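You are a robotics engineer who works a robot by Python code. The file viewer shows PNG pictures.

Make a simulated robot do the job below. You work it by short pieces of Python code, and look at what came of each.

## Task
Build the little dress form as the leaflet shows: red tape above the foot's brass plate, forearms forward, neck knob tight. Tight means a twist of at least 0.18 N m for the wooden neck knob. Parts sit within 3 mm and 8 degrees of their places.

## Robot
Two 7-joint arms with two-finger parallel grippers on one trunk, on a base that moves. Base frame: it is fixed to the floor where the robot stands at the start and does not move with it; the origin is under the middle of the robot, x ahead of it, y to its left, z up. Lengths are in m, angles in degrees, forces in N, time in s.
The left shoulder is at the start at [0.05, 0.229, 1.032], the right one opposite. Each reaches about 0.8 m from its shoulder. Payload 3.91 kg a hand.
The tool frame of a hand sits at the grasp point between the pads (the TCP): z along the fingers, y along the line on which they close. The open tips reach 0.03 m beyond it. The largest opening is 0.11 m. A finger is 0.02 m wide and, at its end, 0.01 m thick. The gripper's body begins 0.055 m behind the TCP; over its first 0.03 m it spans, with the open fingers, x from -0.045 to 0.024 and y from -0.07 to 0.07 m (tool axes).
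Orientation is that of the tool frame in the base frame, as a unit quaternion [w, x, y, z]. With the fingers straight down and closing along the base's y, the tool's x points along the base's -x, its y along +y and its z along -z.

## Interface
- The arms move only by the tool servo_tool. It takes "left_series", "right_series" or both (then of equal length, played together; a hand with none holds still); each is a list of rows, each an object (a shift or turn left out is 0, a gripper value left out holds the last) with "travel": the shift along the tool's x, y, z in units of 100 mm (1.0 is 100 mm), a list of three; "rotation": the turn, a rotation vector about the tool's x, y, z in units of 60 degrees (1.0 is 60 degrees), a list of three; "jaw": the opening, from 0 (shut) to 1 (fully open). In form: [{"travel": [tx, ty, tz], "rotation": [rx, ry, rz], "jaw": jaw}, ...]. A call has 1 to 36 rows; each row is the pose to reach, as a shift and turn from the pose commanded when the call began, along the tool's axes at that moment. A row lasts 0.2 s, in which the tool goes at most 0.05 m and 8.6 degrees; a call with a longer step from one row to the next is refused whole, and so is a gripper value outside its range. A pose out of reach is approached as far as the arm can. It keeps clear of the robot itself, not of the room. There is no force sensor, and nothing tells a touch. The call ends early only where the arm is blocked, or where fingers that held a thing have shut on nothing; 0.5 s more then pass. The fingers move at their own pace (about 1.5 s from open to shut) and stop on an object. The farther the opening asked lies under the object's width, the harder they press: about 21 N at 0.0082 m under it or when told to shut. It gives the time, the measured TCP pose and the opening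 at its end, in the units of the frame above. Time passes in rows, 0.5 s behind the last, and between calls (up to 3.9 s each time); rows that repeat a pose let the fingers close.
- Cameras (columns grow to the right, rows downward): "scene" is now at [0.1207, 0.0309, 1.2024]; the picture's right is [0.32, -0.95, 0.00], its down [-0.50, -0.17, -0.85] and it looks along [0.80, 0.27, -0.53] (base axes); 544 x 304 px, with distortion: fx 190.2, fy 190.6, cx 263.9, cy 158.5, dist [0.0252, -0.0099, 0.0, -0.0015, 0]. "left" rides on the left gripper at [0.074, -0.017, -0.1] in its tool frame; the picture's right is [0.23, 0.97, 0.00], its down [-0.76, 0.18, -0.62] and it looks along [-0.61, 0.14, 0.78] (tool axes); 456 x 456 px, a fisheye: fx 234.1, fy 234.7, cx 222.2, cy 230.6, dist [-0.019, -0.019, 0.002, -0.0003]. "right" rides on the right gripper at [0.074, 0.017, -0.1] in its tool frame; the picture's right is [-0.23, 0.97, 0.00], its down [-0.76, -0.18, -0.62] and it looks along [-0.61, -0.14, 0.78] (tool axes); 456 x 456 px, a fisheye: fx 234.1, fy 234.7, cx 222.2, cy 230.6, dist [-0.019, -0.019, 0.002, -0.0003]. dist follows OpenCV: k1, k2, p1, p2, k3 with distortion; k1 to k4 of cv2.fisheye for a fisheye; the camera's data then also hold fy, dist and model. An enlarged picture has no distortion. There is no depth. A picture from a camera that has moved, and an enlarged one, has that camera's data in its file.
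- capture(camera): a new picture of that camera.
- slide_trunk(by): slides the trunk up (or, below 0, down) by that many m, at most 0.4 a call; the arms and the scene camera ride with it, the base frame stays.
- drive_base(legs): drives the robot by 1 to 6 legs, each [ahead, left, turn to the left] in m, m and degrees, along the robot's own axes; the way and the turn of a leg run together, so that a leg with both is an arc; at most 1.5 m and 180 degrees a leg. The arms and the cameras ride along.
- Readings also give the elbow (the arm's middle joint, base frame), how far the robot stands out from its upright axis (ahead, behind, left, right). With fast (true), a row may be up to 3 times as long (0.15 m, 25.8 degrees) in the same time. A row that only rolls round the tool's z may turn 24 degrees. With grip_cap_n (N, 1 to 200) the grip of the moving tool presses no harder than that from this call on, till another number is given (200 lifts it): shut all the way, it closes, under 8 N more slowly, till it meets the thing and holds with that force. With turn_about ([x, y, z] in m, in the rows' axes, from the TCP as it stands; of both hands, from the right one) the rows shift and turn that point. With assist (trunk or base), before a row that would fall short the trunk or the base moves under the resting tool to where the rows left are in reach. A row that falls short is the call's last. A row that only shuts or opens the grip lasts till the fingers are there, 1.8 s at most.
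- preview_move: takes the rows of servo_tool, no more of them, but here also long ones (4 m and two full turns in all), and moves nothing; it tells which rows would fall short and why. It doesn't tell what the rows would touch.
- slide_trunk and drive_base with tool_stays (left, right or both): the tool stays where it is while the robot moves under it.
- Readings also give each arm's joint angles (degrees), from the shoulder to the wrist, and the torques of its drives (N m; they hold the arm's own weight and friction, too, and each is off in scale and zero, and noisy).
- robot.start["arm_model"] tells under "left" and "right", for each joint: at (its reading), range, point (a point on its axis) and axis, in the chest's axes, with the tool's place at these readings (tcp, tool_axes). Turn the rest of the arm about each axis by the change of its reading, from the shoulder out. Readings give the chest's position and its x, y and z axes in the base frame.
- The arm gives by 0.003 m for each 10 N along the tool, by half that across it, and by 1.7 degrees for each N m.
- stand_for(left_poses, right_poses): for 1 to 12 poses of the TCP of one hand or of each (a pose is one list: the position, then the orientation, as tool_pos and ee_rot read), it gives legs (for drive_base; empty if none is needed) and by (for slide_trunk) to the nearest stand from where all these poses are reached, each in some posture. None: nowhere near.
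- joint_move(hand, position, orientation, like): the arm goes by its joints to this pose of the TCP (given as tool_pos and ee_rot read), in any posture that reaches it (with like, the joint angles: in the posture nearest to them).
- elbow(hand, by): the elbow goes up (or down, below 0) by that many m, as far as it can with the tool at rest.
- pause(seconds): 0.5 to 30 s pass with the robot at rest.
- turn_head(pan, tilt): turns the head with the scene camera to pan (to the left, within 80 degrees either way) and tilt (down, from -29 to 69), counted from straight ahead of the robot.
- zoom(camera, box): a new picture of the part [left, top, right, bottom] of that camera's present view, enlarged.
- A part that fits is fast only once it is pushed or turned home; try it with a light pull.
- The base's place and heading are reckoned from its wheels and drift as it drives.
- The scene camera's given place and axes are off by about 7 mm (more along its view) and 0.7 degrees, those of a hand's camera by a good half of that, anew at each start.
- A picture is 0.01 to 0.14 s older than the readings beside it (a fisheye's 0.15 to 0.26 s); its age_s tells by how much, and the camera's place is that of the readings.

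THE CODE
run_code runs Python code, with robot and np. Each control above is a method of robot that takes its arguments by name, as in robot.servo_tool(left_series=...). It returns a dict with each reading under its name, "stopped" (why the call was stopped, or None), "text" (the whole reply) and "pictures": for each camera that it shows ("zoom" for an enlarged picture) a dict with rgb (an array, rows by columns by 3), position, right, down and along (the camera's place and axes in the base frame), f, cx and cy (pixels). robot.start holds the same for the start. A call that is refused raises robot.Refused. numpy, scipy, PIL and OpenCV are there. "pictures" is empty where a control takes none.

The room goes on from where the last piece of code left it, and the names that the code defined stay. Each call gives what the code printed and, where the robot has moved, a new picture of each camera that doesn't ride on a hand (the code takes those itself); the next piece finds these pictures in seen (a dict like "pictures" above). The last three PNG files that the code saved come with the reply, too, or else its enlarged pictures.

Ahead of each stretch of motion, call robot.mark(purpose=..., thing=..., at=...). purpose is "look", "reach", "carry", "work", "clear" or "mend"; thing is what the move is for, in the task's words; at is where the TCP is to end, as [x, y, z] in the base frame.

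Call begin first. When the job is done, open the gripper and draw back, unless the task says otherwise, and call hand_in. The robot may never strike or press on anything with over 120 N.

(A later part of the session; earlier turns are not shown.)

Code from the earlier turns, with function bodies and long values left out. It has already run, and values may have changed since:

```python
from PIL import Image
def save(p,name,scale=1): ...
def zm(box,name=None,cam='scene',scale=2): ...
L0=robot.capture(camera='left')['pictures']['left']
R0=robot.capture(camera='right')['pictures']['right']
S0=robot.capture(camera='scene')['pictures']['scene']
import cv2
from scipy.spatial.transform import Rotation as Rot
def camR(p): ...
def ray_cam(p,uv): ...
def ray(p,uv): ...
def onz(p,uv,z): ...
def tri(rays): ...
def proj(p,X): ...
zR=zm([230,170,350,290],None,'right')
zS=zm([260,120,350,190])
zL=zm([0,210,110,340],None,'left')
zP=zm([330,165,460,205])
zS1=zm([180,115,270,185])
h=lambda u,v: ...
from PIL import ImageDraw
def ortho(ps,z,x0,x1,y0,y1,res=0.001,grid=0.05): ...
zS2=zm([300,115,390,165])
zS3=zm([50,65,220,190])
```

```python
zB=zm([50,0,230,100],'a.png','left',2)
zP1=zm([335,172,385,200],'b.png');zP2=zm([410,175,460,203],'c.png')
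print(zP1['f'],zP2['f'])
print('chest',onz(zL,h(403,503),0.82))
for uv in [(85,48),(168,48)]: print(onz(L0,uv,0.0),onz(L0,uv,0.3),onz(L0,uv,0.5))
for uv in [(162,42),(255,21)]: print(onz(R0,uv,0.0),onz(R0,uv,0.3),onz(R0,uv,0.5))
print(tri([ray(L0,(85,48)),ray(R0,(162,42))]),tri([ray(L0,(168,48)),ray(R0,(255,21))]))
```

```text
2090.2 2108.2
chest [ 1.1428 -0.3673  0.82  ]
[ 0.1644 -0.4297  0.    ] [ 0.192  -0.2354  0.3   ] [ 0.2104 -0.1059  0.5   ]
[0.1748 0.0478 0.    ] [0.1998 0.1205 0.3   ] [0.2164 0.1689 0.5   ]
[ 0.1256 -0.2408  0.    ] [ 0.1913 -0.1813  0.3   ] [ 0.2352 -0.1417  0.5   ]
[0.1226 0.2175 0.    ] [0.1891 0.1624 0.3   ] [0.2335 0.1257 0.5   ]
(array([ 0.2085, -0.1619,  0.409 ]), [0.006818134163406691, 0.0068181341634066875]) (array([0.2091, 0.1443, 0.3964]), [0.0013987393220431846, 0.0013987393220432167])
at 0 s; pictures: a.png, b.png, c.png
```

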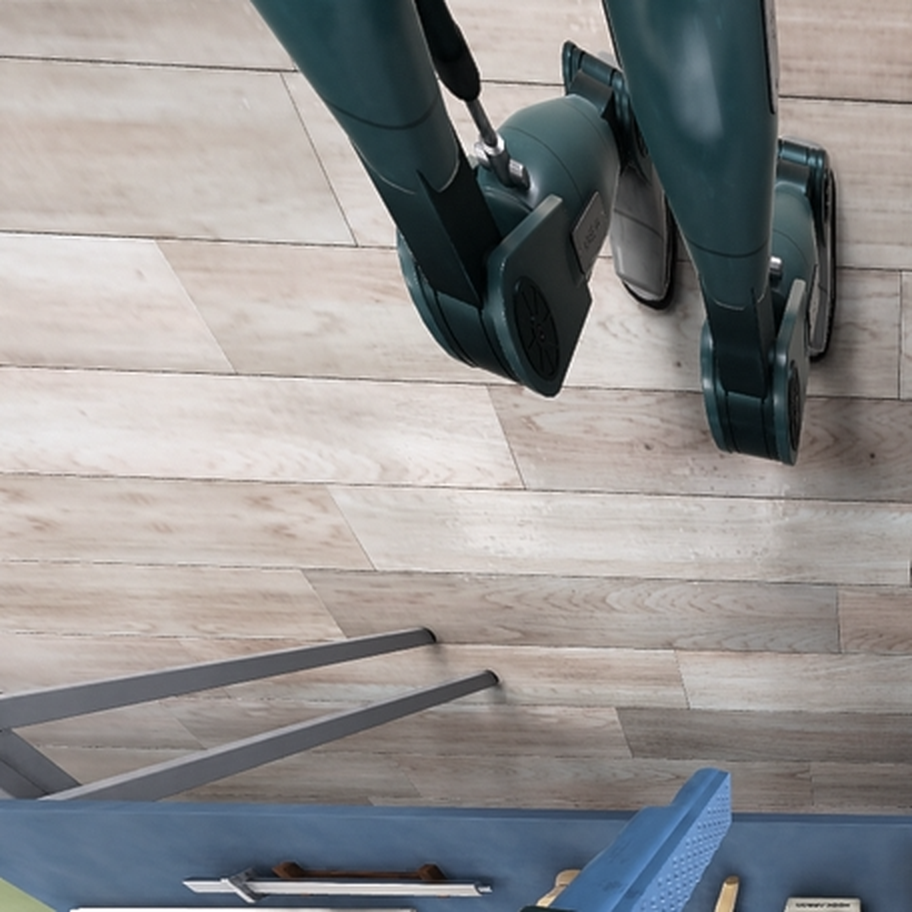

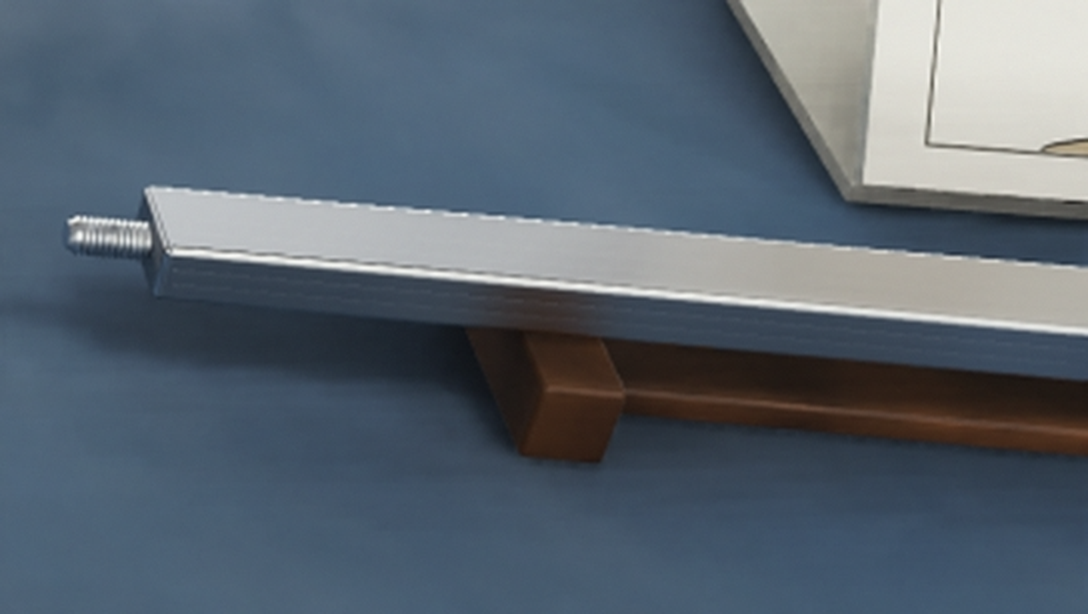

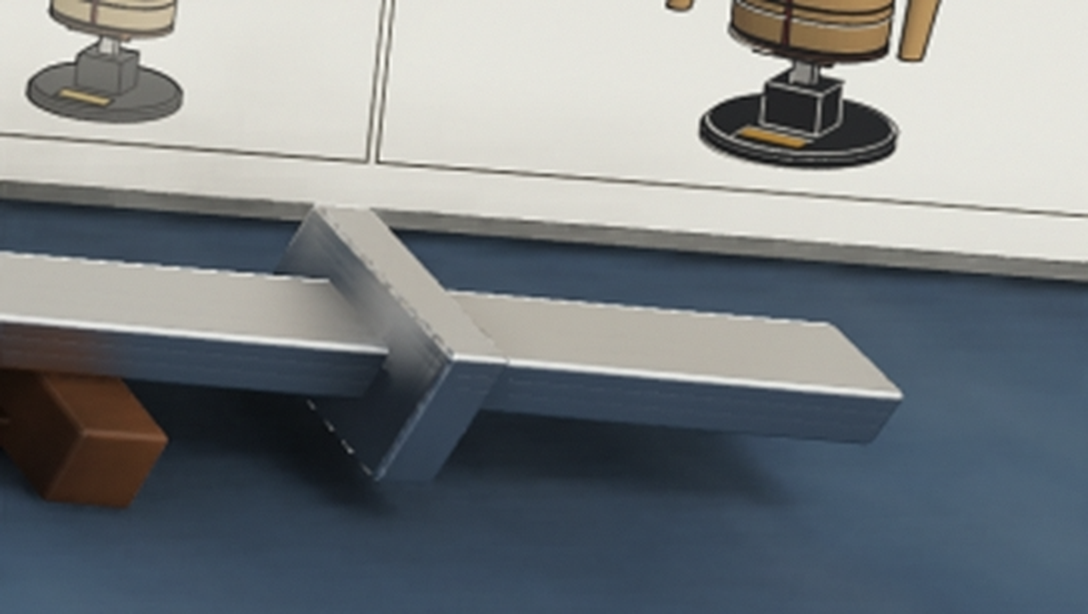

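```python
lib=r'''
AM={h:{k:np.array(v) for k,v in robot.start['arm_model'][h].items()} for h in ('left','right')}
def rod(a,t):
    K=np.array([[0,-a[2],a[1]],[a[2],0,-a[0]],[-a[1],a[0],0]]);return np.eye(3)+np.sin(t)*K+(1-np.cos(t))*K@K
def fk(hand,q,full=False):
    m=AM[hand];R=np.eye(3);t=np.zeros(3);pts=[];axs=[]
    for i in range(7):
        a=m['axis'][i]/np.linalg.norm(m['axis'][i]);p=m['point'][i]
        pts.append(R@p+t);axs.append(R@a)
        Ri=rod(a,np.radians(q[i]-m['at'][i]));t=t+R@(p-Ri@p);R=R@Ri
    P=R@m['tcp']+t;Rt=R@m['tool_axes'].T
    return (P,Rt,np.array(pts),np.array(axs)) if full else (P,Rt)
def Rz(d): return rod([0,0,1],np.radians(d))
def Rx(d): return rod([1,0,0],np.radians(d))
def Ry(d): return rod([0,1,0],np.radians(d))
RD=np.diag([-1.,1,-1])
def ori(head,tilt,roll=0):
    # tool z points down, tilted by tilt toward heading head; roll 0: camera on the upper/front side
    return Rz(head)@Ry(-tilt)@np.diag([1.,-1,-1])@Rz(roll)
def q2R(q): return Rot.from_quat([q[1],q[2],q[3],q[0]]).as_matrix()
def R2q(R):
    x,y,z,w=Rot.from_matrix(R).as_quat();return [float(w),float(x),float(y),float(z)]
def rv(R): return Rot.from_matrix(R).as_rotvec()
def ik(hand,P,R,q0,iters=60,center=0.05):
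    m=AM[hand];lo,hi=m['range'][:,0]+2,m['range'][:,1]-2;q=np.clip(np.array(q0,float),lo,hi)
    for it in range(iters):
        p,Rt,pts,axs=fk(hand,q,True)
        e=np.r_[P-p,0.3*rv(R@Rt.T)]
        J=np.vstack([np.cross(axs,p-pts).T,0.3*axs.T])
        s=(q-(lo+hi)/2)/((hi-lo)/2);W=np.ones(7)
        for k in range(3):
            Jw=J*W;Ji=Jw.T@np.linalg.inv(Jw@Jw.T+1e-4*np.eye(6))
            dq=W*(Ji@e)
            if it<iters-8: dq=dq+W*((np.eye(7)-Ji@Jw)@(-center*s**5))
            bad=((q+np.degrees(dq)>hi)&(q>=hi-1e-6))|((q+np.degrees(dq)<lo)&(q<=lo+1e-6))
            if not (bad&(W>0)).any(): break
            W[bad]=0
        n=np.abs(dq).max()
        if n>0.3:dq*=0.3/n
        q=np.clip(q+np.degrees(dq),lo,hi)
        if n<2e-4: break
    p,Rt=fk(hand,q);err=np.linalg.norm(P-p)+0.3*np.linalg.norm(rv(R@Rt.T))
    return q,err
def margin(hand,q):
    r=AM[hand]['range'];return float(np.minimum(q-r[:,0],r[:,1]-q).min())
def tochest(st,P,R):
    Rc=Rz(st[2]);return Rc.T@(np.array(P)-np.array([st[0],st[1],st[3]])),Rc.T@R
def iks(hand,st,P,R,n=14,seed=0):
    rng=np.random.default_rng(seed);Pc,Rc=tochest(st,P,R);r=AM[hand]['range'];out=[]
    for i in range(n):
        q0=AM[hand]['at'] if i==0 else rng.uniform(r[:,0],r[:,1])
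        q,e=ik(hand,Pc,Rc,q0,center=0.15)
        if e<0.002 and not any(np.abs(q-o).max()<25 for o in out): out.append(q)
    return sorted(out,key=lambda q:-margin(hand,q))
def world_pts(hand,st,q):
    p,Rt,pts,axs=fk(hand,q,True);return pts@Rz(st[2]).T+np.array([st[0],st[1],st[3]])
'''
exec(lib)
for hd in ('left','right'): print(fk(hd,robot.start[hd+'_joint angles']),fk(hd,[0,0,0,90,0,0,0]))
def show(hand,st,P,R,tag=''):
    s=iks(hand,st,P,R)
    print(tag,hand,len(s))
    for q in s[:3]: print('   ',np.round(q),'m',round(margin(hand,q)),'elb',world_pts(hand,st,q)[3].round(2))
st=(0.33,0.2,9,1.2)
for z in (0.86,1.13):
    show('right',st,[0.84,0.42,z],ori(99,50),'place')
    show('left',(0.31,0.35,9,1.2),[0.84,0.44,z],ori(-81,50),'place')
```

```text
(array([0.3465, 0.3512, 0.0451]), array([[-1.    , -0.0015, -0.0002],
       [-0.0015,  1.    ,  0.002 ],
       [ 0.0002,  0.002 , -1.    ]])) (array([ 0.56  ,  0.2289, -0.3301]), array([[-0.    ,  0.0002,  1.    ],
       [ 0.0001,  1.    , -0.0002],
       [-1.    ,  0.0001, -0.    ]]))
(array([ 0.4615, -0.0202,  0.068 ]), array([[-1.    , -0.0005, -0.0001],
       [-0.0005,  1.    ,  0.0006],
       [ 0.0001,  0.0006, -1.    ]])) (array([ 0.56  , -0.2289, -0.33  ]), array([[ 0.0001, -0.0002,  1.    ],
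       [-0.0001,  1.    ,  0.0002],
       [-1.    , -0.0001,  0.0001]]))
place right 2
    [ 61.  -1. -78.  45. -73.  48. -67.] m 22 elb [0.68 0.05 1.05]
    [  86.  -10. -145.   45. -156.  -36.   76.] m 2 elb [0.7  0.1  1.16]
place left 2
    [ 63.  23. -84.  64. -61.  48. -73.] m 46 elb [0.57 0.73 1.07]
    [ 43.  13. -42.  64. -99.  70. -69.] m 36 elb [0.53 0.67 0.99]
place right 2
    [ 103.    7. -102.   64.  -38.   48.  -49.] m 30 elb [0.72 0.01 1.27]
    [ 89.   6. -78.  64. -67.  59. -39.] m 29 elb [0.72 0.01 1.2 ]
place left 3
    [ 98.  30. -93.  79. -46.  56. -52.] m 53 elb [0.58 0.76 1.24]
    [ 72.  22. -51.  79. -81.  79. -40.] m 36 elb [0.59 0.73 1.12]
    [ 127.   14. -145.   79. -161.  -48.   89.] m 2 elb [0.56 0.69 1.37]
at 0 s; pictures: none, as the robot has not moved
```

```python
def zat(cam,X,half,name=None,scale=2,p=None):
    p=p or robot.capture(camera=cam)['pictures'][cam]
    u,v=proj(p,X)[0];H,W=p['rgb'].shape[:2];hv=half*H/W
    u=min(max(u,half),W-half);v=min(max(v,hv),H-hv)
    return zm([int(round(u-half)),int(round(v-hv)),int(round(u+half)),int(round(v+hv))],name,cam,scale)
zC=zat('left',[1.14,-0.35,0.8],18,'a.png')
zN=zat('scene',[0.77,0.59,0.78],18,'b.png')
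zF=zat('scene',[0.93,0.44,0.785],36,'c.png')
print(onz(S0,(120,264),0),onz(S0,(160,208),0))
for uv in [(23,174),(544,219),(300,199)]: print(onz(S0,uv,0.767))
# leaflet top-left corner
print(tri([ray(S0,(957/2.5,235/2.5)),ray(zL,h(268,712))]))
```

```text
[0.4704 1.0987 0.    ] [0.9199 1.216  0.    ]
[0.3847 1.0706 0.767 ]
[ 0.7266 -0.61    0.767 ]
[0.5827 0.0648 0.767 ]
(array([ 0.9088, -0.1437,  1.0384]), [0.003210477618035598, 0.0032104776180355015])
at 0 s; pictures: a.png, b.png, c.png
```

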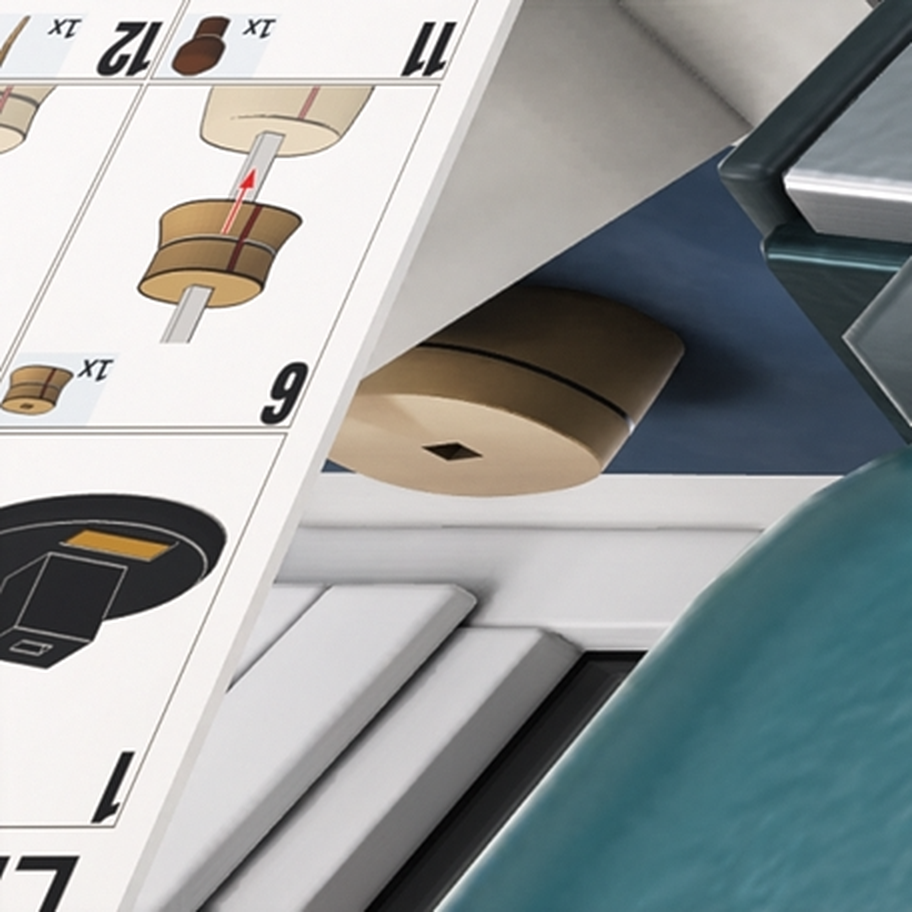

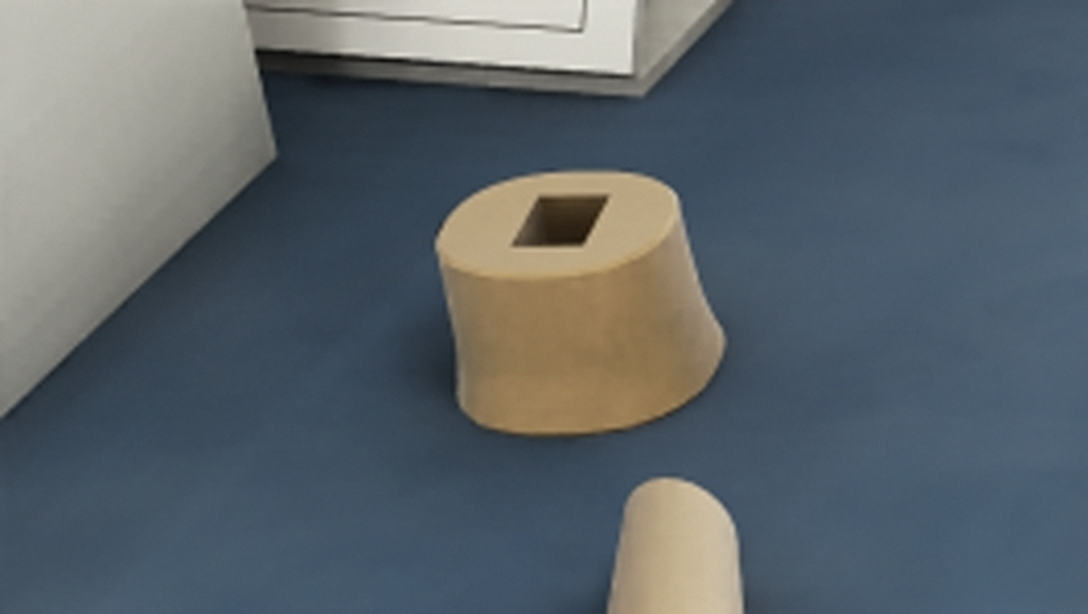

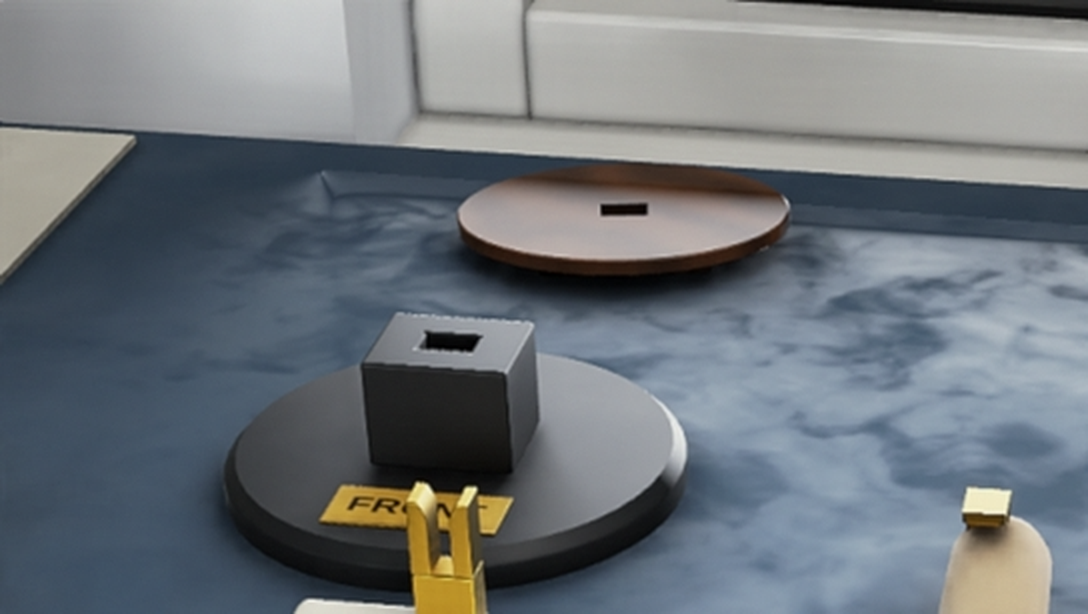

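```python
for uv in [(422,447),(453,441),(481,454),(451,460)]: print(onz(zC,h(*uv),0.815))
zG=zm([0,0,190,150],None);zG2=zm([290,0,470,145],None)
def overlay(p,segs,name,scale=2,pts=None):
    im=Image.fromarray(p['rgb']);im=im.resize((int(im.width*scale),int(im.height*scale)),Image.LANCZOS);d=ImageDraw.Draw(im)
    for s in segs:
        col=(255,0,0)
        if isinstance(s,tuple): s,col=s
        uv=(proj(p,s)+.5)*scale-.5;d.line([tuple(x) for x in uv],fill=col)
    if pts is not None:
        for x in (proj(p,pts)+.5)*scale-.5: d.ellipse([x[0]-2,x[1]-2,x[0]+2,x[1]+2],outline=(0,255,0))
    if name: im.save(name)
    return im
def boxsegs(P,R,lo,hi):
    import itertools
    out=[];c=np.array(list(itertools.product(*zip(lo,hi))))
    for i in range(8):
        for j in range(i):
            if bin(i^j).count('1')==1: out.append(np.array([c[i],c[j]])@R.T+P)
    return out
for hd,p,n in (('left',zG,'a.png'),('right',zG2,'b.png')):
    P=np.array(robot.start[hd+'_tool_pos']);R=q2R(robot.start[hd+'_ee_rot']);sy=-1 if hd=='left' else 1
    segs=boxsegs(P,R,(-.045,-.07,-.085),(.024,.07,-.055))+boxsegs(P,R,(-.01,.055,-.055),(.01,.065,.03))+boxsegs(P,R,(-.01,-.065,-.055),(.01,-.055,.03))
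    segs+=[(s,(0,255,255)) for s in boxsegs(P,R,(.06,sy*.019-.018,-.135),(.105,sy*.019+.018,-.09))]
    overlay(p,segs,n,2.5,pts=[P,P+R@[.074,sy*.017,-.1],P+R@[0,0,-.135]])
```

```text
[ 1.151  -0.3843  0.815 ]
[ 1.1428 -0.3697  0.815 ]
[ 1.152  -0.3641  0.815 ]
[ 1.1603 -0.3784  0.815 ]
at 0 s; pictures: a.png, b.png
```

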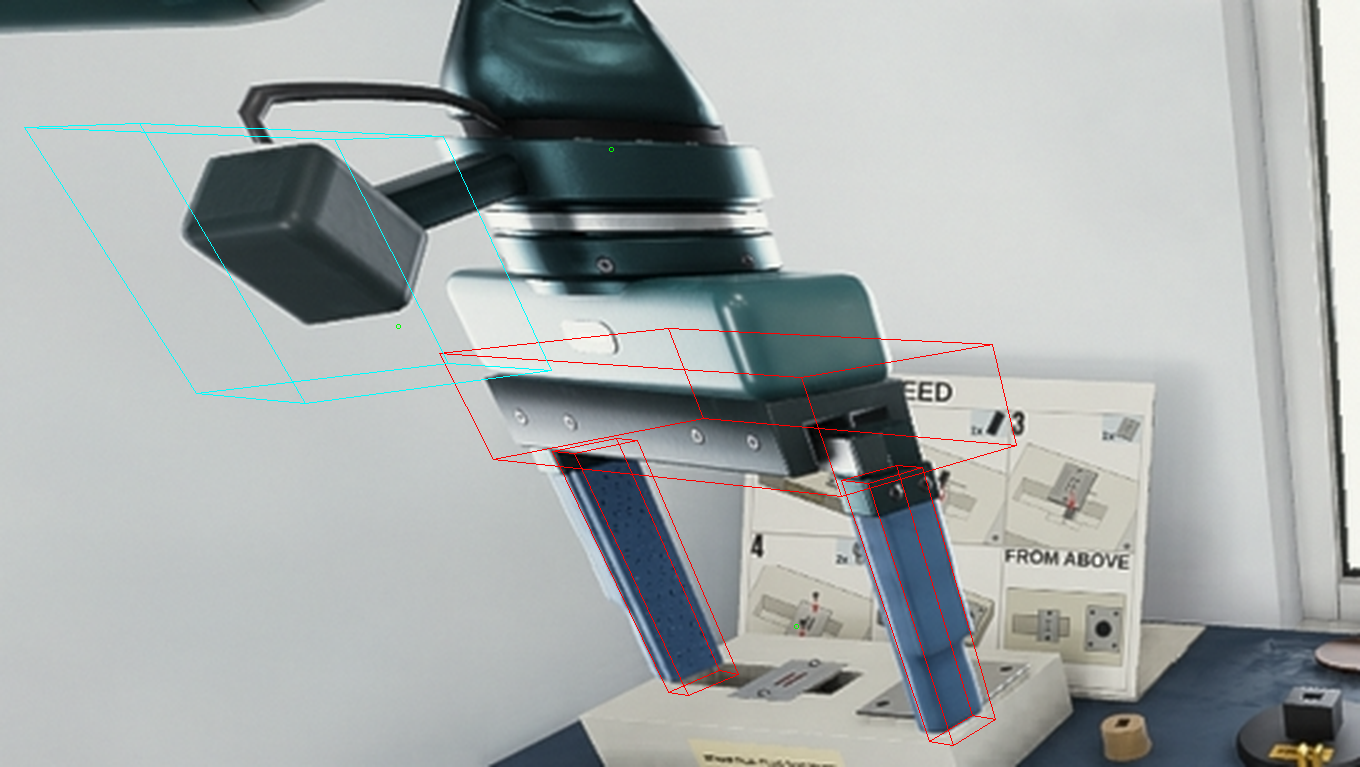

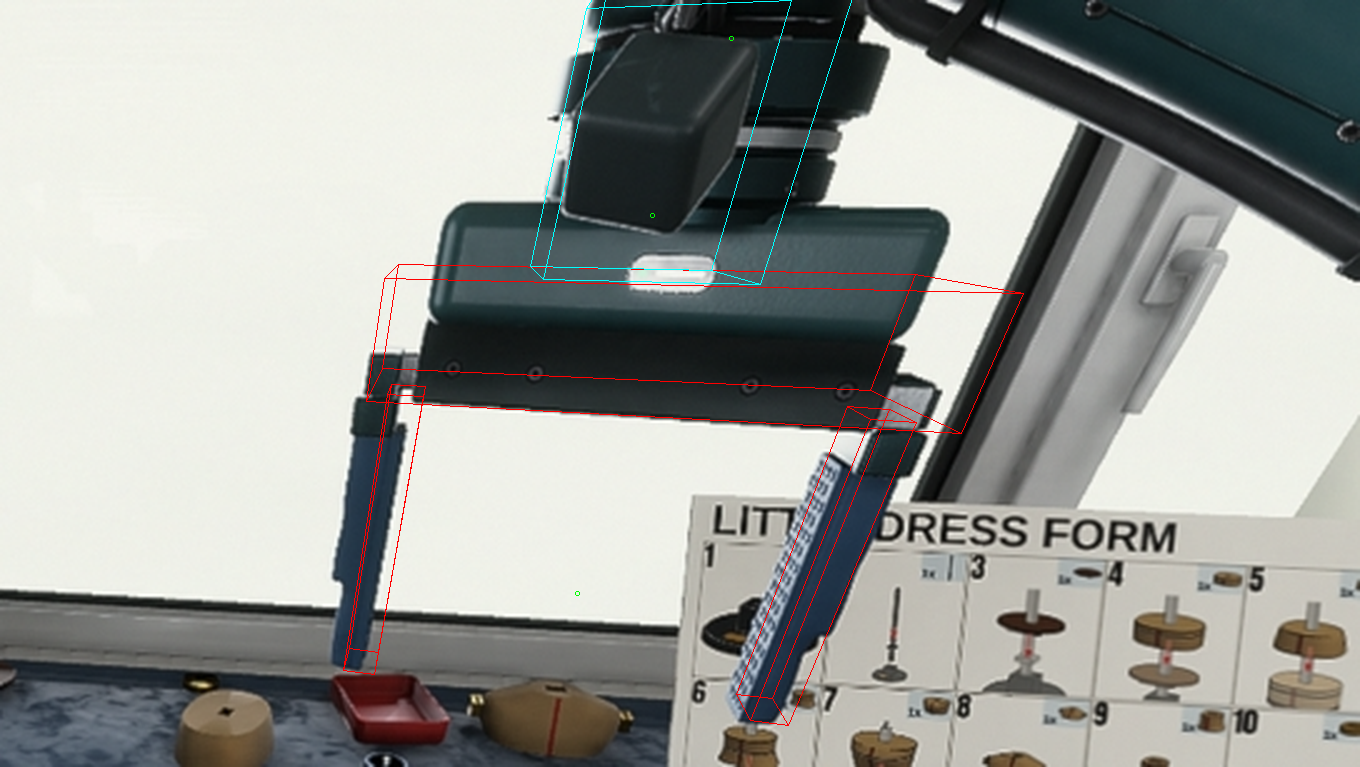

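```python
segs=[np.array([[x,y,0.75] for y in np.linspace(-.2,.2,9)]) for x in (0.14,0.17,0.2)]
overlay(L0,segs,'a.png',2)
TH=10.5
def T(u,v,z=0): return Rz(TH)@np.array([u,v,z])
def UV(P): return Rz(-TH)@np.array(list(P)+[0]*(3-len(P)))
for uv in [(5,468),(1080,560)]: print('edge',UV(onz(zP,h(*uv),.767)))
print('edge',UV(onz(S0,(23,174),.767)))
ortho([zF],0.815,0.80,0.88,0.39,0.47,0.0002,0.01).save('b.png')
ortho([zF],0.78,0.96,1.1,0.38,0.53,0.0003,0.02).save('c.png')
for zc in (1.05,1.15):
    b=T(0.38,0.22);st=(b[0],b[1],TH,zc);print(st)
    show('right',st,[0.69,-0.21,0.815],ori(-80,25,180),'post grasp')
    show('right',st,[0.82,0.42,0.96],ori(10,65),'post in')
    show('left',st,[1.025,0.47,0.797],ori(-65,50),'plate')
    show('right',st,[0.838,0.05,0.80],ori(-90,50),'hip')
    show('right',st,[0.84,0.42,0.87],ori(100,50),'hip place')
```

```text
edge [ 0.5767 -0.136   0.767 ]
edge [ 0.5849 -0.4962  0.767 ]
edge [0.5734 0.9825 0.767 ]
(np.float64(0.3335450492660303), np.float64(0.28556557935108606), 10.5, 1.05)
post grasp right 11
    [113.  -1. 120. 123. 102.  32. 144.] m 21 elb [0.71 0.11 1.16]
    [ 47. 109. -69. 123.  65. -74. 115.] m 21 elb [ 0.42 -0.23  1.11]
    [  12.  118.  -47.  123. -109.   59.  -58.] m 21 elb [ 0.46 -0.21  1.18]
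post in right 3
    [ 112.    4. -112.  108. -138.   85.  115.] m 26 elb [0.71 0.12 1.16]
    [  59.    1.  -64.  108.   -5. -104. -117.] m 11 elb [0.69 0.13 0.9 ]
    [ 32. -19. -42. 108. 145.  92.  31.] m 4 elb [0.57 0.21 0.81]
plate left 0
hip right 1
    [ 29. -19.  10.  92. 103. 106.  68.] m 4 elb [0.56 0.19 0.8 ]
hip place right 3
    [ 74.  24. -76.  81. -73.  55. -45.] m 47 elb [0.72 0.01 0.97]
    [ 57.  16. -49.  81. -95.  73. -42.] m 39 elb [0.69 0.05 0.9 ]
    [ 116.    8. -145.   81. -154.  -35.   77.] m 2 elb [0.71 0.09 1.17]
(np.float64(0.3335450492660303), np.float64(0.28556557935108606), 10.5, 1.15)
post grasp right 10
    [ -3. 104. -43. 115.  55. -57. 132.] m 29 elb [ 0.5  -0.23  1.21]
    [ 50.  99. -88. 115.  52. -66. 124.] m 29 elb [ 0.46 -0.24  1.17]
    [  16.  100.  -58.  115. -126.   61.  -52.] m 29 elb [ 0.48 -0.23  1.19]
post in right 3
    [  41.    2.  -64.  104.  -21.  -91. -118.] m 24 elb [0.63 0.11 0.92]
    [ 100.    0. -120.  104. -150.   86.  122.] m 14 elb [0.72 0.14 1.19]
    [ 21. -13. -45. 104. 141.  78.  39.] m 10 elb [0.53 0.17 0.87]
plate left 0
hip right 1
    [ 23. -16.  10.  81. 110. 100.  83.] m 7 elb [0.54 0.17 0.88]
hip place right 2
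    [ 63.  21. -77.  74. -76.  50. -55.] m 44 elb [0.7  0.02 1.02]
    [  47.   13.  -46.   74. -101.   69.  -54.] m 36 elb [0.66 0.06 0.95]
at 0 s; pictures: a.png, b.png, c.png
```

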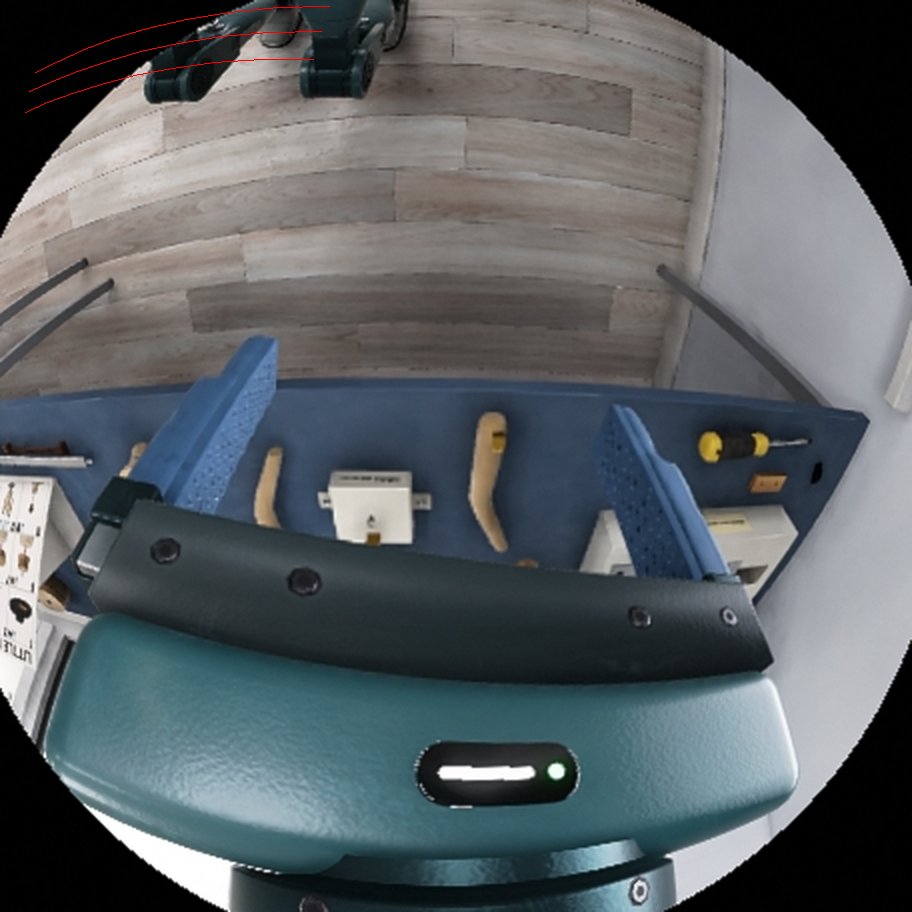

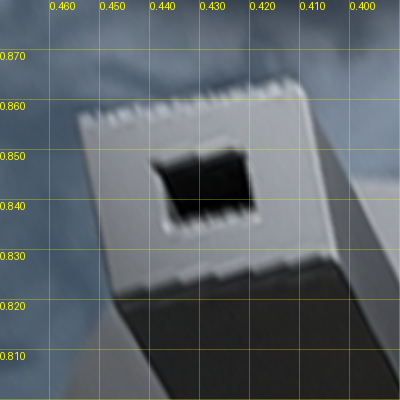

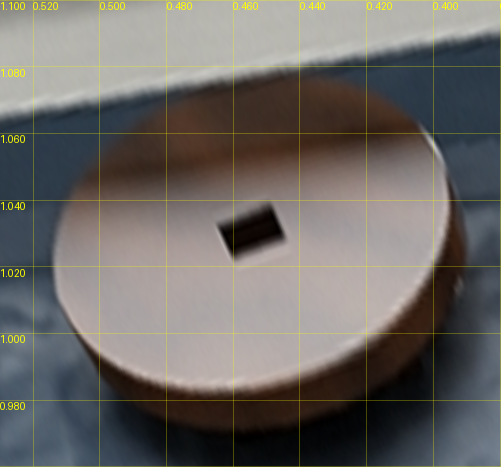

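```python
Z={}
for hd in ('left','right'):
    P,R,pts,axs=fk(hd,[0]*7,True);Z[hd]=(np.round(R),np.round(axs));print(hd,P,np.round(R),pts,np.round(axs,3),sep='\n')
```

```text
left
[ 0.05   0.229 -0.8  ]
[[-1.  0. -0.]
 [ 0.  1. -0.]
 [ 0. -0. -1.]]
[[ 0.05    0.1646  0.    ]
 [ 0.05    0.229   0.    ]
 [ 0.05    0.229  -0.093 ]
 [ 0.07    0.229  -0.31  ]
 [ 0.05    0.229  -0.406 ]
 [ 0.05    0.229  -0.61  ]
 [ 0.05    0.229  -0.665 ]]
[[ 0. -1.  0.]
 [ 1.  0. -0.]
 [ 0.  0.  1.]
 [-0. -1.  0.]
 [ 0.  0.  1.]
 [-0. -1.  0.]
 [ 0.  0.  1.]]
right
[ 0.05  -0.229 -0.8  ]
[[-1. -0.  0.]
 [-0.  1. -0.]
 [-0. -0. -1.]]
[[ 0.05   -0.1646  0.    ]
 [ 0.05   -0.229   0.    ]
 [ 0.05   -0.229  -0.093 ]
 [ 0.07   -0.229  -0.31  ]
 [ 0.05   -0.229  -0.406 ]
 [ 0.05   -0.229  -0.61  ]
 [ 0.05   -0.229  -0.665 ]]
[[ 0. -1.  0.]
 [-1.  0.  0.]
 [-0. -0. -1.]
 [ 0. -1.  0.]
 [ 0. -0. -1.]
 [ 0. -1.  0.]
 [ 0. -0. -1.]]
at 0 s; pictures: none, as the robot has not moved
```

```python
lib2=r'''
PSI=np.radians(np.arange(-180,180,4.))
def aik(hand,Pc,Rc):
    # all postures: returns q[n,2,7], elbow[n,3], wrist (chest frame); None when out of reach
    s=1 if hand=='left' else -1;S=np.array([0.05,0.229*s,0]);W=Pc-0.19*Rc[:,2];w=W-S;d=np.linalg.norm(w)
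    a=np.hypot(.02,.31);b=np.hypot(.02,.30);c=(d*d-a*a-b*b)/(2*a*b)
    if abs(c)>1: return None
    q4=np.arccos(c)+np.arctan2(.02,.31)+np.arctan2(.02,.30)
    R4=rod([0,-1,0],q4);e0=np.array([.02,0,-.31]);w0=e0+R4@[-.02,0,-.30];w0/=np.linalg.norm(w0)
    n0=e0-w0*(e0@w0);n0/=np.linalg.norm(n0)+1e-12;F0=np.stack([w0,n0,np.cross(w0,n0)],1)
    wn=w/d;dn=np.array([0,0,-1.]);dn=dn-wn*(dn@wn);dn/=np.linalg.norm(dn);sd=s*np.cross(wn,dn)
    n=np.cos(PSI)[:,None]*dn+np.sin(PSI)[:,None]*sd
    F=np.stack([np.tile(wn,(len(n),1)),n,np.cross(wn,n)],2);R3=F@F0.T
    q2=np.arcsin(np.clip(-R3[:,1,2],-1,1));q1=-np.arctan2(R3[:,0,2],R3[:,2,2]);q3=np.arctan2(R3[:,1,0],R3[:,1,1])
    M=np.transpose(R3@R4,(0,2,1))@(Rc@RD)
    bb=np.arccos(np.clip(M[:,2,2],-1,1));q5=np.arctan2(M[:,1,2],M[:,0,2]);q7=np.arctan2(M[:,2,1],-M[:,2,0])
    Q=np.zeros((len(n),4,7))
    for k in range(4):
        sh=(q1,s*q2,s*q3) if k<2 else (q1+np.pi,np.pi-s*q2,s*q3+np.pi)
        wr=(s*q5,-bb,s*q7) if k%2 else (s*q5+np.pi,bb,s*q7+np.pi)
        Q[:,k]=np.stack(sh+(np.full(len(n),q4),)+wr,1)
    Q=(np.degrees(Q)+180)%360-180
    return Q,S+R3@e0,W
def margs(hand,Q):
    r=AM[hand]['range'];return np.minimum(Q-r[:,0],r[:,1]-Q).min(-1)
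def best(hand,st,P,R,zmin=0.87):
    o=aik(hand,*tochest(st,P,R))
    if o is None: return -99,None
    Q,E,W=o;m=np.minimum(margs(hand,Q),Q[...,3]-8);m[E[:,2]+st[3]<zmin]=-98
    i,k=np.unravel_index(m.argmax(),m.shape);return m[i,k],Q[i,k]
'''
exec(lib2)
for hd in ('left','right'):
    P,R=fk(hd,AM[hd]['at']);Q,E,W=aik(hd,P,R)
    print([np.abs(fk(hd,Q[7,k])[0]-P).max()+np.abs(fk(hd,Q[7,k])[1]-R).max() for k in range(4)])
tasks={'postR':('right',[0.69,-0.21,0.815],ori(-80,25,180)),'postin':('right',[0.82,0.42,0.96],ori(10,65)),
'plateL':('left',[1.025,0.47,0.797],ori(-69,50)),'plateR':('right',[1.035,0.44,0.797],ori(111,50)),
'Lhi':('left',[0.84,0.44,1.15],ori(-80,50)),'Llo':('left',[0.84,0.44,0.86],ori(-80,50)),
'Rhi':('right',[0.845,0.42,1.15],ori(100,50)),'Rlo':('right',[0.845,0.42,0.87],ori(100,50)),
'hipR':('right',[0.838,0.05,0.80],ori(-90,50)),'p5R':('right',[0.97,0.16,0.8],ori(-5,50)),'p5L':('left',[0.97,0.16,0.8],ori(-5,50)),
'waistR':('right',[0.683,0.06,0.805],ori(88,50)),'shR':('right',[1.09,-0.13,0.81],ori(88,30)),'shL':('left',[1.09,-0.11,0.81],ori(-92,45)),
'chR':('right',[1.15,-0.365,0.81],ori(-61,45)),'chL':('left',[1.15,-0.365,0.81],ori(-61,45)),'colR':('right',[1.1,0.21,0.8],ori(10,35)),'knob':('right',[0.842,0.428,1.15],ori(100,0))}
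for zc in (1.03,1.13):
  for hdg in (0,):
    print('zc',zc,'hdg',hdg);print('      ',' '.join(f'{k:>6}' for k in tasks))
    for v in np.arange(-0.6,0.51,0.05):
        b=T(0.41,v);st=(b[0],b[1],TH+hdg,zc)
        print(f'{v:6.2f}',' '.join(f'{best(t[0],st,t[1],t[2])[0]:6.0f}' for t in tasks.values()))
```

```text
[np.float64(0.0003052642861352255), np.float64(0.00022556190976181373), np.float64(0.0002476426883099702), np.float64(0.00017705278737471504)]
[np.float64(0.00019526995368836036), np.float64(0.0001378083929011172), np.float64(0.00034978430639041923), np.float64(8.880704109236529e-05)]
zc 1.03 hdg 0
        postR postin plateL plateR    Lhi    Llo    Rhi    Rlo   hipR    p5R    p5L waistR    shR    shL    chR    chL   colR   knob
 -0.60    -38    -99    -99    -99    -99    -99    -99    -99    -99    -99     48    -99    -99    -99    -99     40    -99    -99
 -0.55    -20    -99    -99    -99    -99    -99    -99    -99    -99    -99     62    -42    -99    -99    -99     33    -99    -99
 -0.50    -10    -99    -99    -99    -99    -99    -99    -99    -99    -99     64    -19    -99    -99    -99     24    -99    -99
 -0.45     -0    -99    -99    -99    -99    -99    -99    -99    -99    -99     55     -7    -99    -99    -99      9    -99    -99
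 -0.40      8    -99    -99    -99    -99    -99    -99    -99    -99    -99     49      2     12    -99     20    -99    -99    -99
 -0.35     15    -99    -99    -99    -99    -99    -99    -99    -99    -99     40     11     25    -99     27    -99    -99    -99
 -0.30     22    -99    -99    -99    -99    -99    -99    -99    -99    -99     40     20     34    -99     29    -99    -99    -99
 -0.25     14    -99    -99    -99    -99    -99    -99    -99    -99    -99     38     26     40    -99     30    -99    -99    -99
 -0.20      6    -99    -99    -99    -99     13    -99    -99    -99    -11     38     17     42    -99     33    -99    -99    -99
 -0.15     -0    -99    -99    -99    -99     24    -99    -99     -6      4     39     10     41    -99     36    -99    -99    -99
 -0.10     -5    -99    -99    -99      4     31    -99    -99      2     15     41      4     38    -99     37    -99    -99    -99
 -0.05     -8    -27    -99    -99     13     38    -99     -2      9     25     45      0     32    -99     29    -99    -99    -99
  0.00     -8    -12    -99    -99     20     43    -99     12     14     32     41     -2     20    -99     14    -99     12    -99
  0.05     -5     -1    -99    -99     27     49     13     22     14     35     32     -2    -99    -99    -99    -99     24    -99
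  0.10     -1      9    -99    -99     32     54     24     31     13     37     23      1    -99    -99    -99    -99     33    -99
  0.15      6     17    -99    -99     37     52     33     40     13     40     13      5    -99    -99    -99    -99     41    -99
  0.20     13     23    -99    -99     42     51     41     48     12     38      1     11    -99    -99    -99    -99     47    -99
  0.25     22     26    -99    -99     45     52     47     53     12     38    -16     19    -99    -99    -99    -99     49      9
  0.30     32     19    -99    -99     46     54     45     51     13     38    -99     27    -99    -99    -99    -99     47     13
  0.35     40     13    -99    -99     39     46     41     51     13     41    -99     37    -99    -99    -99    -99     43     15
  0.40     47      8    -99    -99     31     38     37     52     14     45    -99     40    -99    -99    -99    -99     37     14
  0.45     51      6    -99    -99     21     29     32     53     18     50    -99     39    -99    -99    -99    -99     26     13
  0.50     49      5    -99    -99     10     20     26     48     21     46    -99     30    -99    -99    -99    -99    -99     12
zc 1.13 hdg 0
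        postR postin plateL plateR    Lhi    Llo    Rhi    Rlo   hipR    p5R    p5L waistR    shR    shL    chR    chL   colR   knob
 -0.60    -99    -99    -99    -99    -99    -99    -99    -99    -99    -99     33    -99    -99    -99    -99     26    -99    -99
 -0.55    -20    -99    -99    -99    -99    -99    -99    -99    -99    -99     50    -99    -99    -99    -99     18    -99    -99
 -0.50     -8    -99    -99    -99    -99    -99    -99    -99    -99    -99     62    -21    -99    -99    -99    -99    -99    -99
 -0.45      1    -99    -99    -99    -99    -99    -99    -99    -99    -99     65     -7    -99    -99    -99    -99    -99    -99
 -0.40      8    -99    -99    -99    -99    -99    -99    -99    -99    -99     46      4    -99    -99    -99    -99    -99    -99
 -0.35     15    -99    -99    -99    -99    -99    -99    -99    -99    -99     46     13      8    -99     13    -99    -99    -99
 -0.30     21    -99    -99    -99    -99    -99    -99    -99    -99    -99     50     22     23    -99     23    -99    -99    -99
 -0.25     20    -99    -99    -99    -99    -99    -99    -99    -99    -99     48     31     29    -99     28    -99    -99    -99
 -0.20     13    -99    -99    -99    -99    -99    -99    -99    -99    -99     47     28     31    -99     29    -99    -99    -99
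 -0.15      7    -99    -99    -99      8     28    -99    -99    -99     -1     48     21     30    -99     26    -99    -99    -99
 -0.10      3    -99    -99    -99     18     37    -99    -99      2     12     51     16     26    -99     20    -99    -99    -99
 -0.05      1    -30    -99    -99     24     43    -11    -10      9     22     46     13     16    -99    -99    -99    -99    -99
  0.00      1    -12    -99    -99     30     49      9      9     14     31     38     11    -99    -99    -99    -99    -99    -99
  0.05      3     -1    -99    -99     36     54     20     20     15     38     29     11    -99    -99    -99    -99     13    -99
  0.10      7      9    -99    -99     42     58     29     29     15     41     20     13    -99    -99    -99    -99     27    -99
  0.15     13     16    -99    -99     45     58     38     38     15     44      9     17    -99    -99    -99    -99     34      1
  0.20     20     21    -99    -99     49     57     46     46     16     48     -5     22    -99    -99    -99    -99     37     15
  0.25     28     26    -99    -99     53     58     53     54     17     47    -99     29    -99    -99    -99    -99     38     22
  0.30     37     22    -99    -99     52     51     53     57     18     48    -99     37    -99    -99    -99    -99     36     26
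  0.35     42     16    -99    -99     44     44     49     56     19     51    -99     46    -99    -99    -99    -99     31     26
  0.40     45     11    -99    -99     36     36     45     57     22     54    -99     44    -99    -99    -99    -99     21     25
  0.45     50      9    -99    -99     27     27     40     58     27     60    -99     39    -99    -99    -99    -99    -99     23
  0.50     41      8    -99    -99     17     17     36     53     32     59    -99     32    -99    -99    -99    -99    -99     21
at 0 s; pictures: none, as the robot has not moved
```

```python
for zc,hdg,u in ((1.11,-10.5,0.41),(1.11,-15,0.40)):
    print('zc',zc,'hdg',hdg);print('      ',' '.join(f'{k:>6}' for k in tasks))
    for v in np.arange(0.1,0.51,0.05):
        b=T(u,v);st=(b[0],b[1],TH+hdg,zc)
        print(f'{v:6.2f}',' '.join(f'{best(t[0],st,t[1],t[2])[0]:6.0f}' for t in tasks.values()))
zRp=zm([140,205,245,265],'a.png','right')
zLa=zm([200,195,290,295],'b.png','left')
zRn=zm([370,150,456,250],'c.png','right')
```

```text
zc 1.11 hdg -10.5
        postR postin plateL plateR    Lhi    Llo    Rhi    Rlo   hipR    p5R    p5L waistR    shR    shL    chR    chL   colR   knob
  0.10     11     -2     14    -99     38     49     12     13     14     35     35     16    -99    -99    -99    -99    -99    -99
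  0.15     16      8     22    -99     44     46     21     22     16     43     25     20    -99    -99    -99    -99    -99    -99
  0.20     23     17     24    -99     48     45     29     31     16     50     15     25    -99    -99    -99    -99    -99    -99
  0.25     31     24     22    -99     48     45     36     38     16     54      1     31    -99    -99    -99    -99    -99      5
  0.30     40     29     16    -99     50     47     43     45     19     56    -99     39    -99    -99    -99    -99    -99     15
  0.35     51     23    -99    -99     54     51     46     51     20     58    -99     48    -99    -99    -99    -99    -99     21
  0.40     51     19    -99    -99     51     52     42     56     22     59    -99     46    -99    -99    -99    -99    -99     23
  0.45     54     16    -99    -99     42     43     38     53     27     56    -99     39    -99    -99    -99    -99    -99     23
  0.50     38     16    -99    -99     33     34     32     49     30     47    -99     29    -99    -99    -99    -99    -99     21
zc 1.11 hdg -15
        postR postin plateL plateR    Lhi    Llo    Rhi    Rlo   hipR    p5R    p5L waistR    shR    shL    chR    chL   colR   knob
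  0.10     16     -7     20    -99     36     47      1      4     14     28     41     21    -99    -99    -99    -99    -99    -99
  0.15     21      3     27    -99     42     45     11     14     16     35     31     25    -99    -99    -99    -99    -99    -99
  0.20     27     12     29    -99     46     43     20     22     17     42     21     29    -99    -99    -99    -99    -99    -99
  0.25     35     21     28    -99     47     44     28     29     17     48      9     36    -99    -99    -99    -99    -99    -99
  0.30     43     29     24    -99     48     45     34     36     19     54    -99     43    -99    -99    -99    -99    -99      4
  0.35     47     29     13    -99     52     49     40     42     21     58    -99     51    -99    -99    -99    -99    -99     13
  0.40     50     25    -99    -99     57     54     40     47     24     56    -99     44    -99    -99    -99    -99    -99     19
  0.45     53     22    -99    -99     48     49     34     49     28     52    -99     37    -99    -99    -99    -99    -99     21
  0.50     31     22    -99    -99     39     41     29     46     32     44    -99     28    -99    -99    -99    -99    -99     20
at 0 s; pictures: a.png, b.png, c.png
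```

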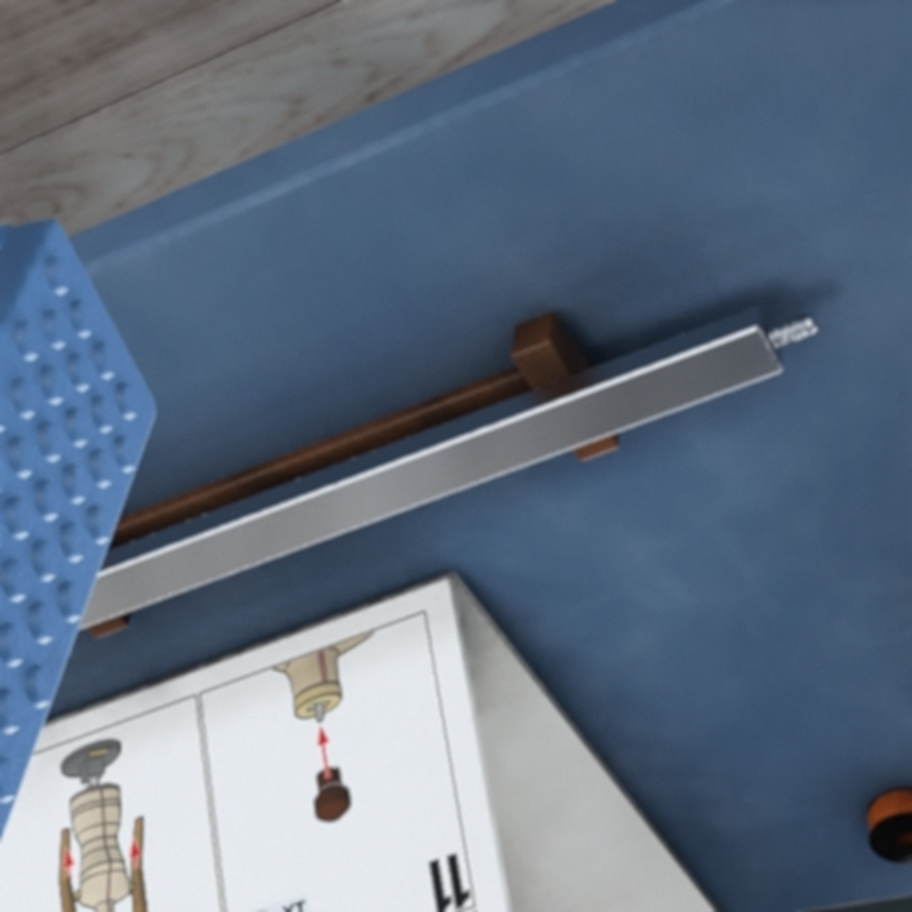

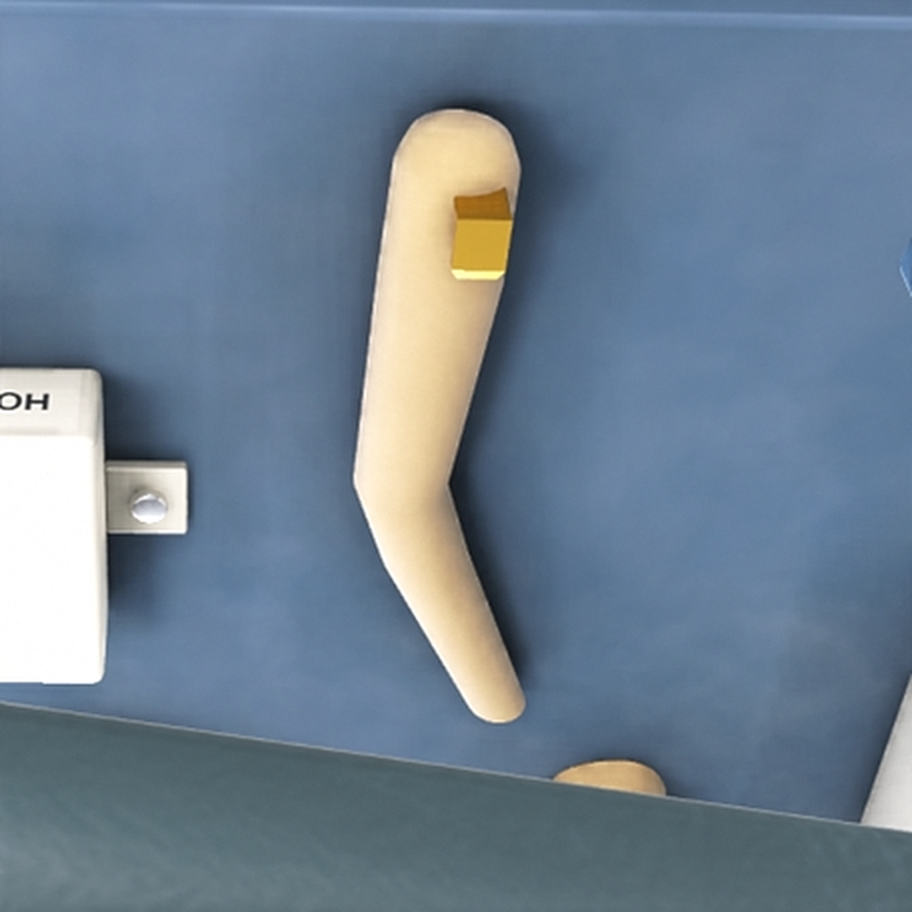

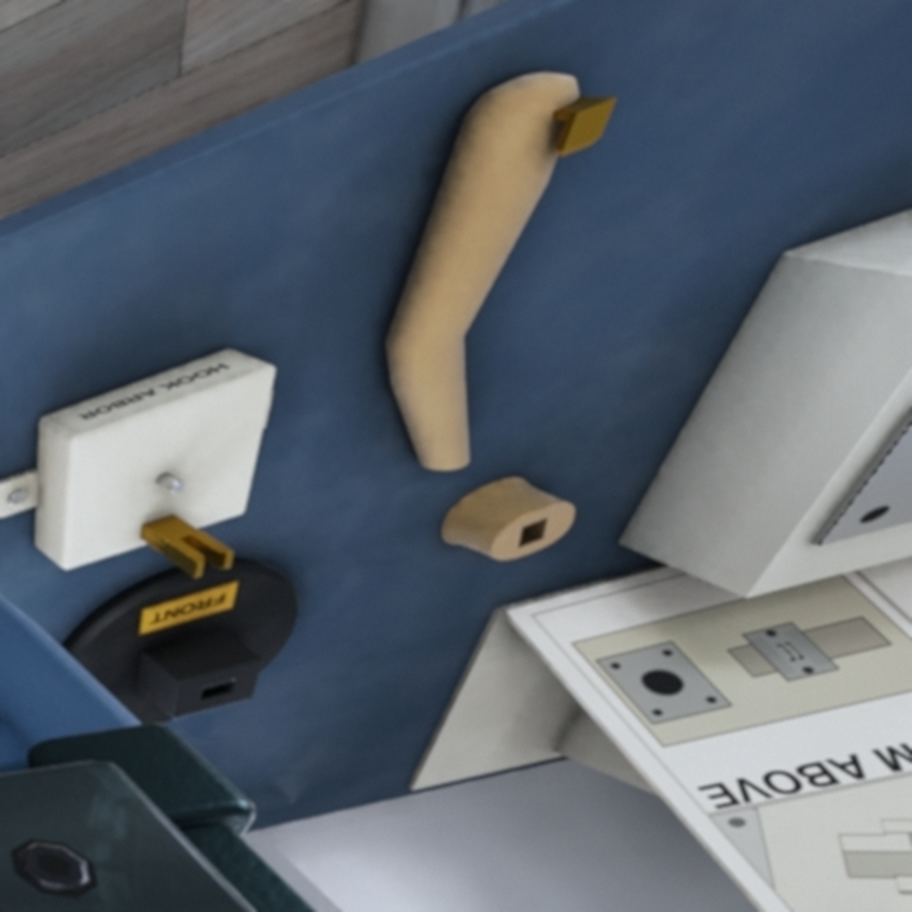

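```python
ST=dict(robot.start)
def upd(r,pr=True):
    ST.update({k:v for k,v in r.items() if k!='pictures'})
    if r.get('stopped'): print('STOPPED',r['stopped'])
    if pr: print(r['text'])
    return r
robot.mark(purpose='reach',thing='post',at=[0.69,-0.21,0.815])
r=upd(robot.slide_trunk(by=0.075),False)
r=upd(robot.drive_base(legs=[[0.34,0.345,-2]]))
```

```text
t: 5.2
left_tool_pos: [0.7018, 0.6922, 1.1524]
left_ee_rot: [0.001, 0.011, 1.0, 0.0]
left_grip_width: 0.1101
left_joint angles: [-4.4, 123.8, 27.5, 106.5, 128.9, -98.3, 29.3]
left_joint torques: [7.63, 5.33, 6.14, -2.04, -0.12, 0.09, 0.06]
left_elbow: [0.4413, 0.8319, 1.2842]
right_tool_pos: [0.8082, 0.3185, 1.1737]
right_ee_rot: [0.0, 0.013, 1.0, 0.0]
right_grip_width: 0.11
right_joint angles: [112.8, 8.9, -74.7, 68.0, -74.5, 115.0, -114.3]
right_joint torques: [13.32, 2.93, 4.65, -0.39, 0.12, -0.04, 0.03]
right_elbow: [0.6727, 0.0842, 1.2319]
trunk travel left (down, up): [-0.328, 0.175]
robot x, y, heading: [0.3471, 0.3541, -1.4]
stands out: [0.506, 0.295, 0.555, 0.327]
chest position: [0.348, 0.3504, 1.108]
chest axes: [[0.9997, -0.025, 0.0001], [0.025, 0.9997, 0.0003], [-0.0001, -0.0003, 1.0]]
head pan, tilt: [18.7, 32.2]
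at 5 s; pictures: scene
```

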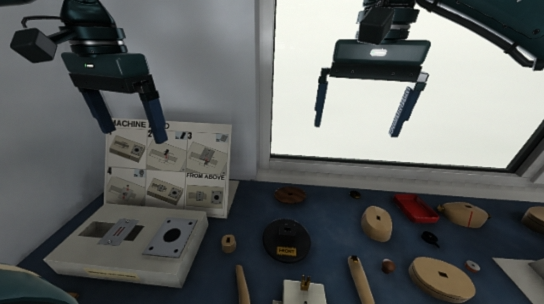

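```python
PICS=[]
def cap(cam):
    p=robot.capture(camera=cam)['pictures'][cam];p['cam']=cam;p['t']=ST['t'];p['st']=dict(ST);PICS.append(p);return p
def zm(box,name=None,cam='scene',scale=2):
    p=robot.zoom(camera=cam,box=box)['pictures']['zoom'];p['cam']=cam;p['t']=ST['t'];p['st']=dict(ST);PICS.append(p)
    if name: save(p,name,scale)
    return p
for p,c in [(S0,'scene'),(L0,'left'),(R0,'right'),(zR,'right'),(zS,'scene'),(zL,'left'),(zP,'scene'),(zS1,'scene'),(zS2,'scene'),(zS3,'scene'),(zP1,'scene'),(zP2,'scene'),(zC,'left'),(zN,'scene'),(zF,'scene'),(zG,'scene'),(zG2,'scene'),(zRp,'right'),(zLa,'left'),(zRn,'right')]:
    p['cam']=c;p['t']=0;p['st']={k:v for k,v in robot.start.items() if k!='pictures'}
S1=cap('scene');L1=cap('left');R1=cap('right')
f1=zat('scene',[0.84,0.43,0.80],26,'a.png',p=S1);f1r=zat('right',[0.84,0.43,0.80],38,'b.png',p=R1)
s1b=zm([345,180,544,295],'c.png',scale=2.5)
```

```text
at 5 s; pictures: a.png, b.png, c.png
```

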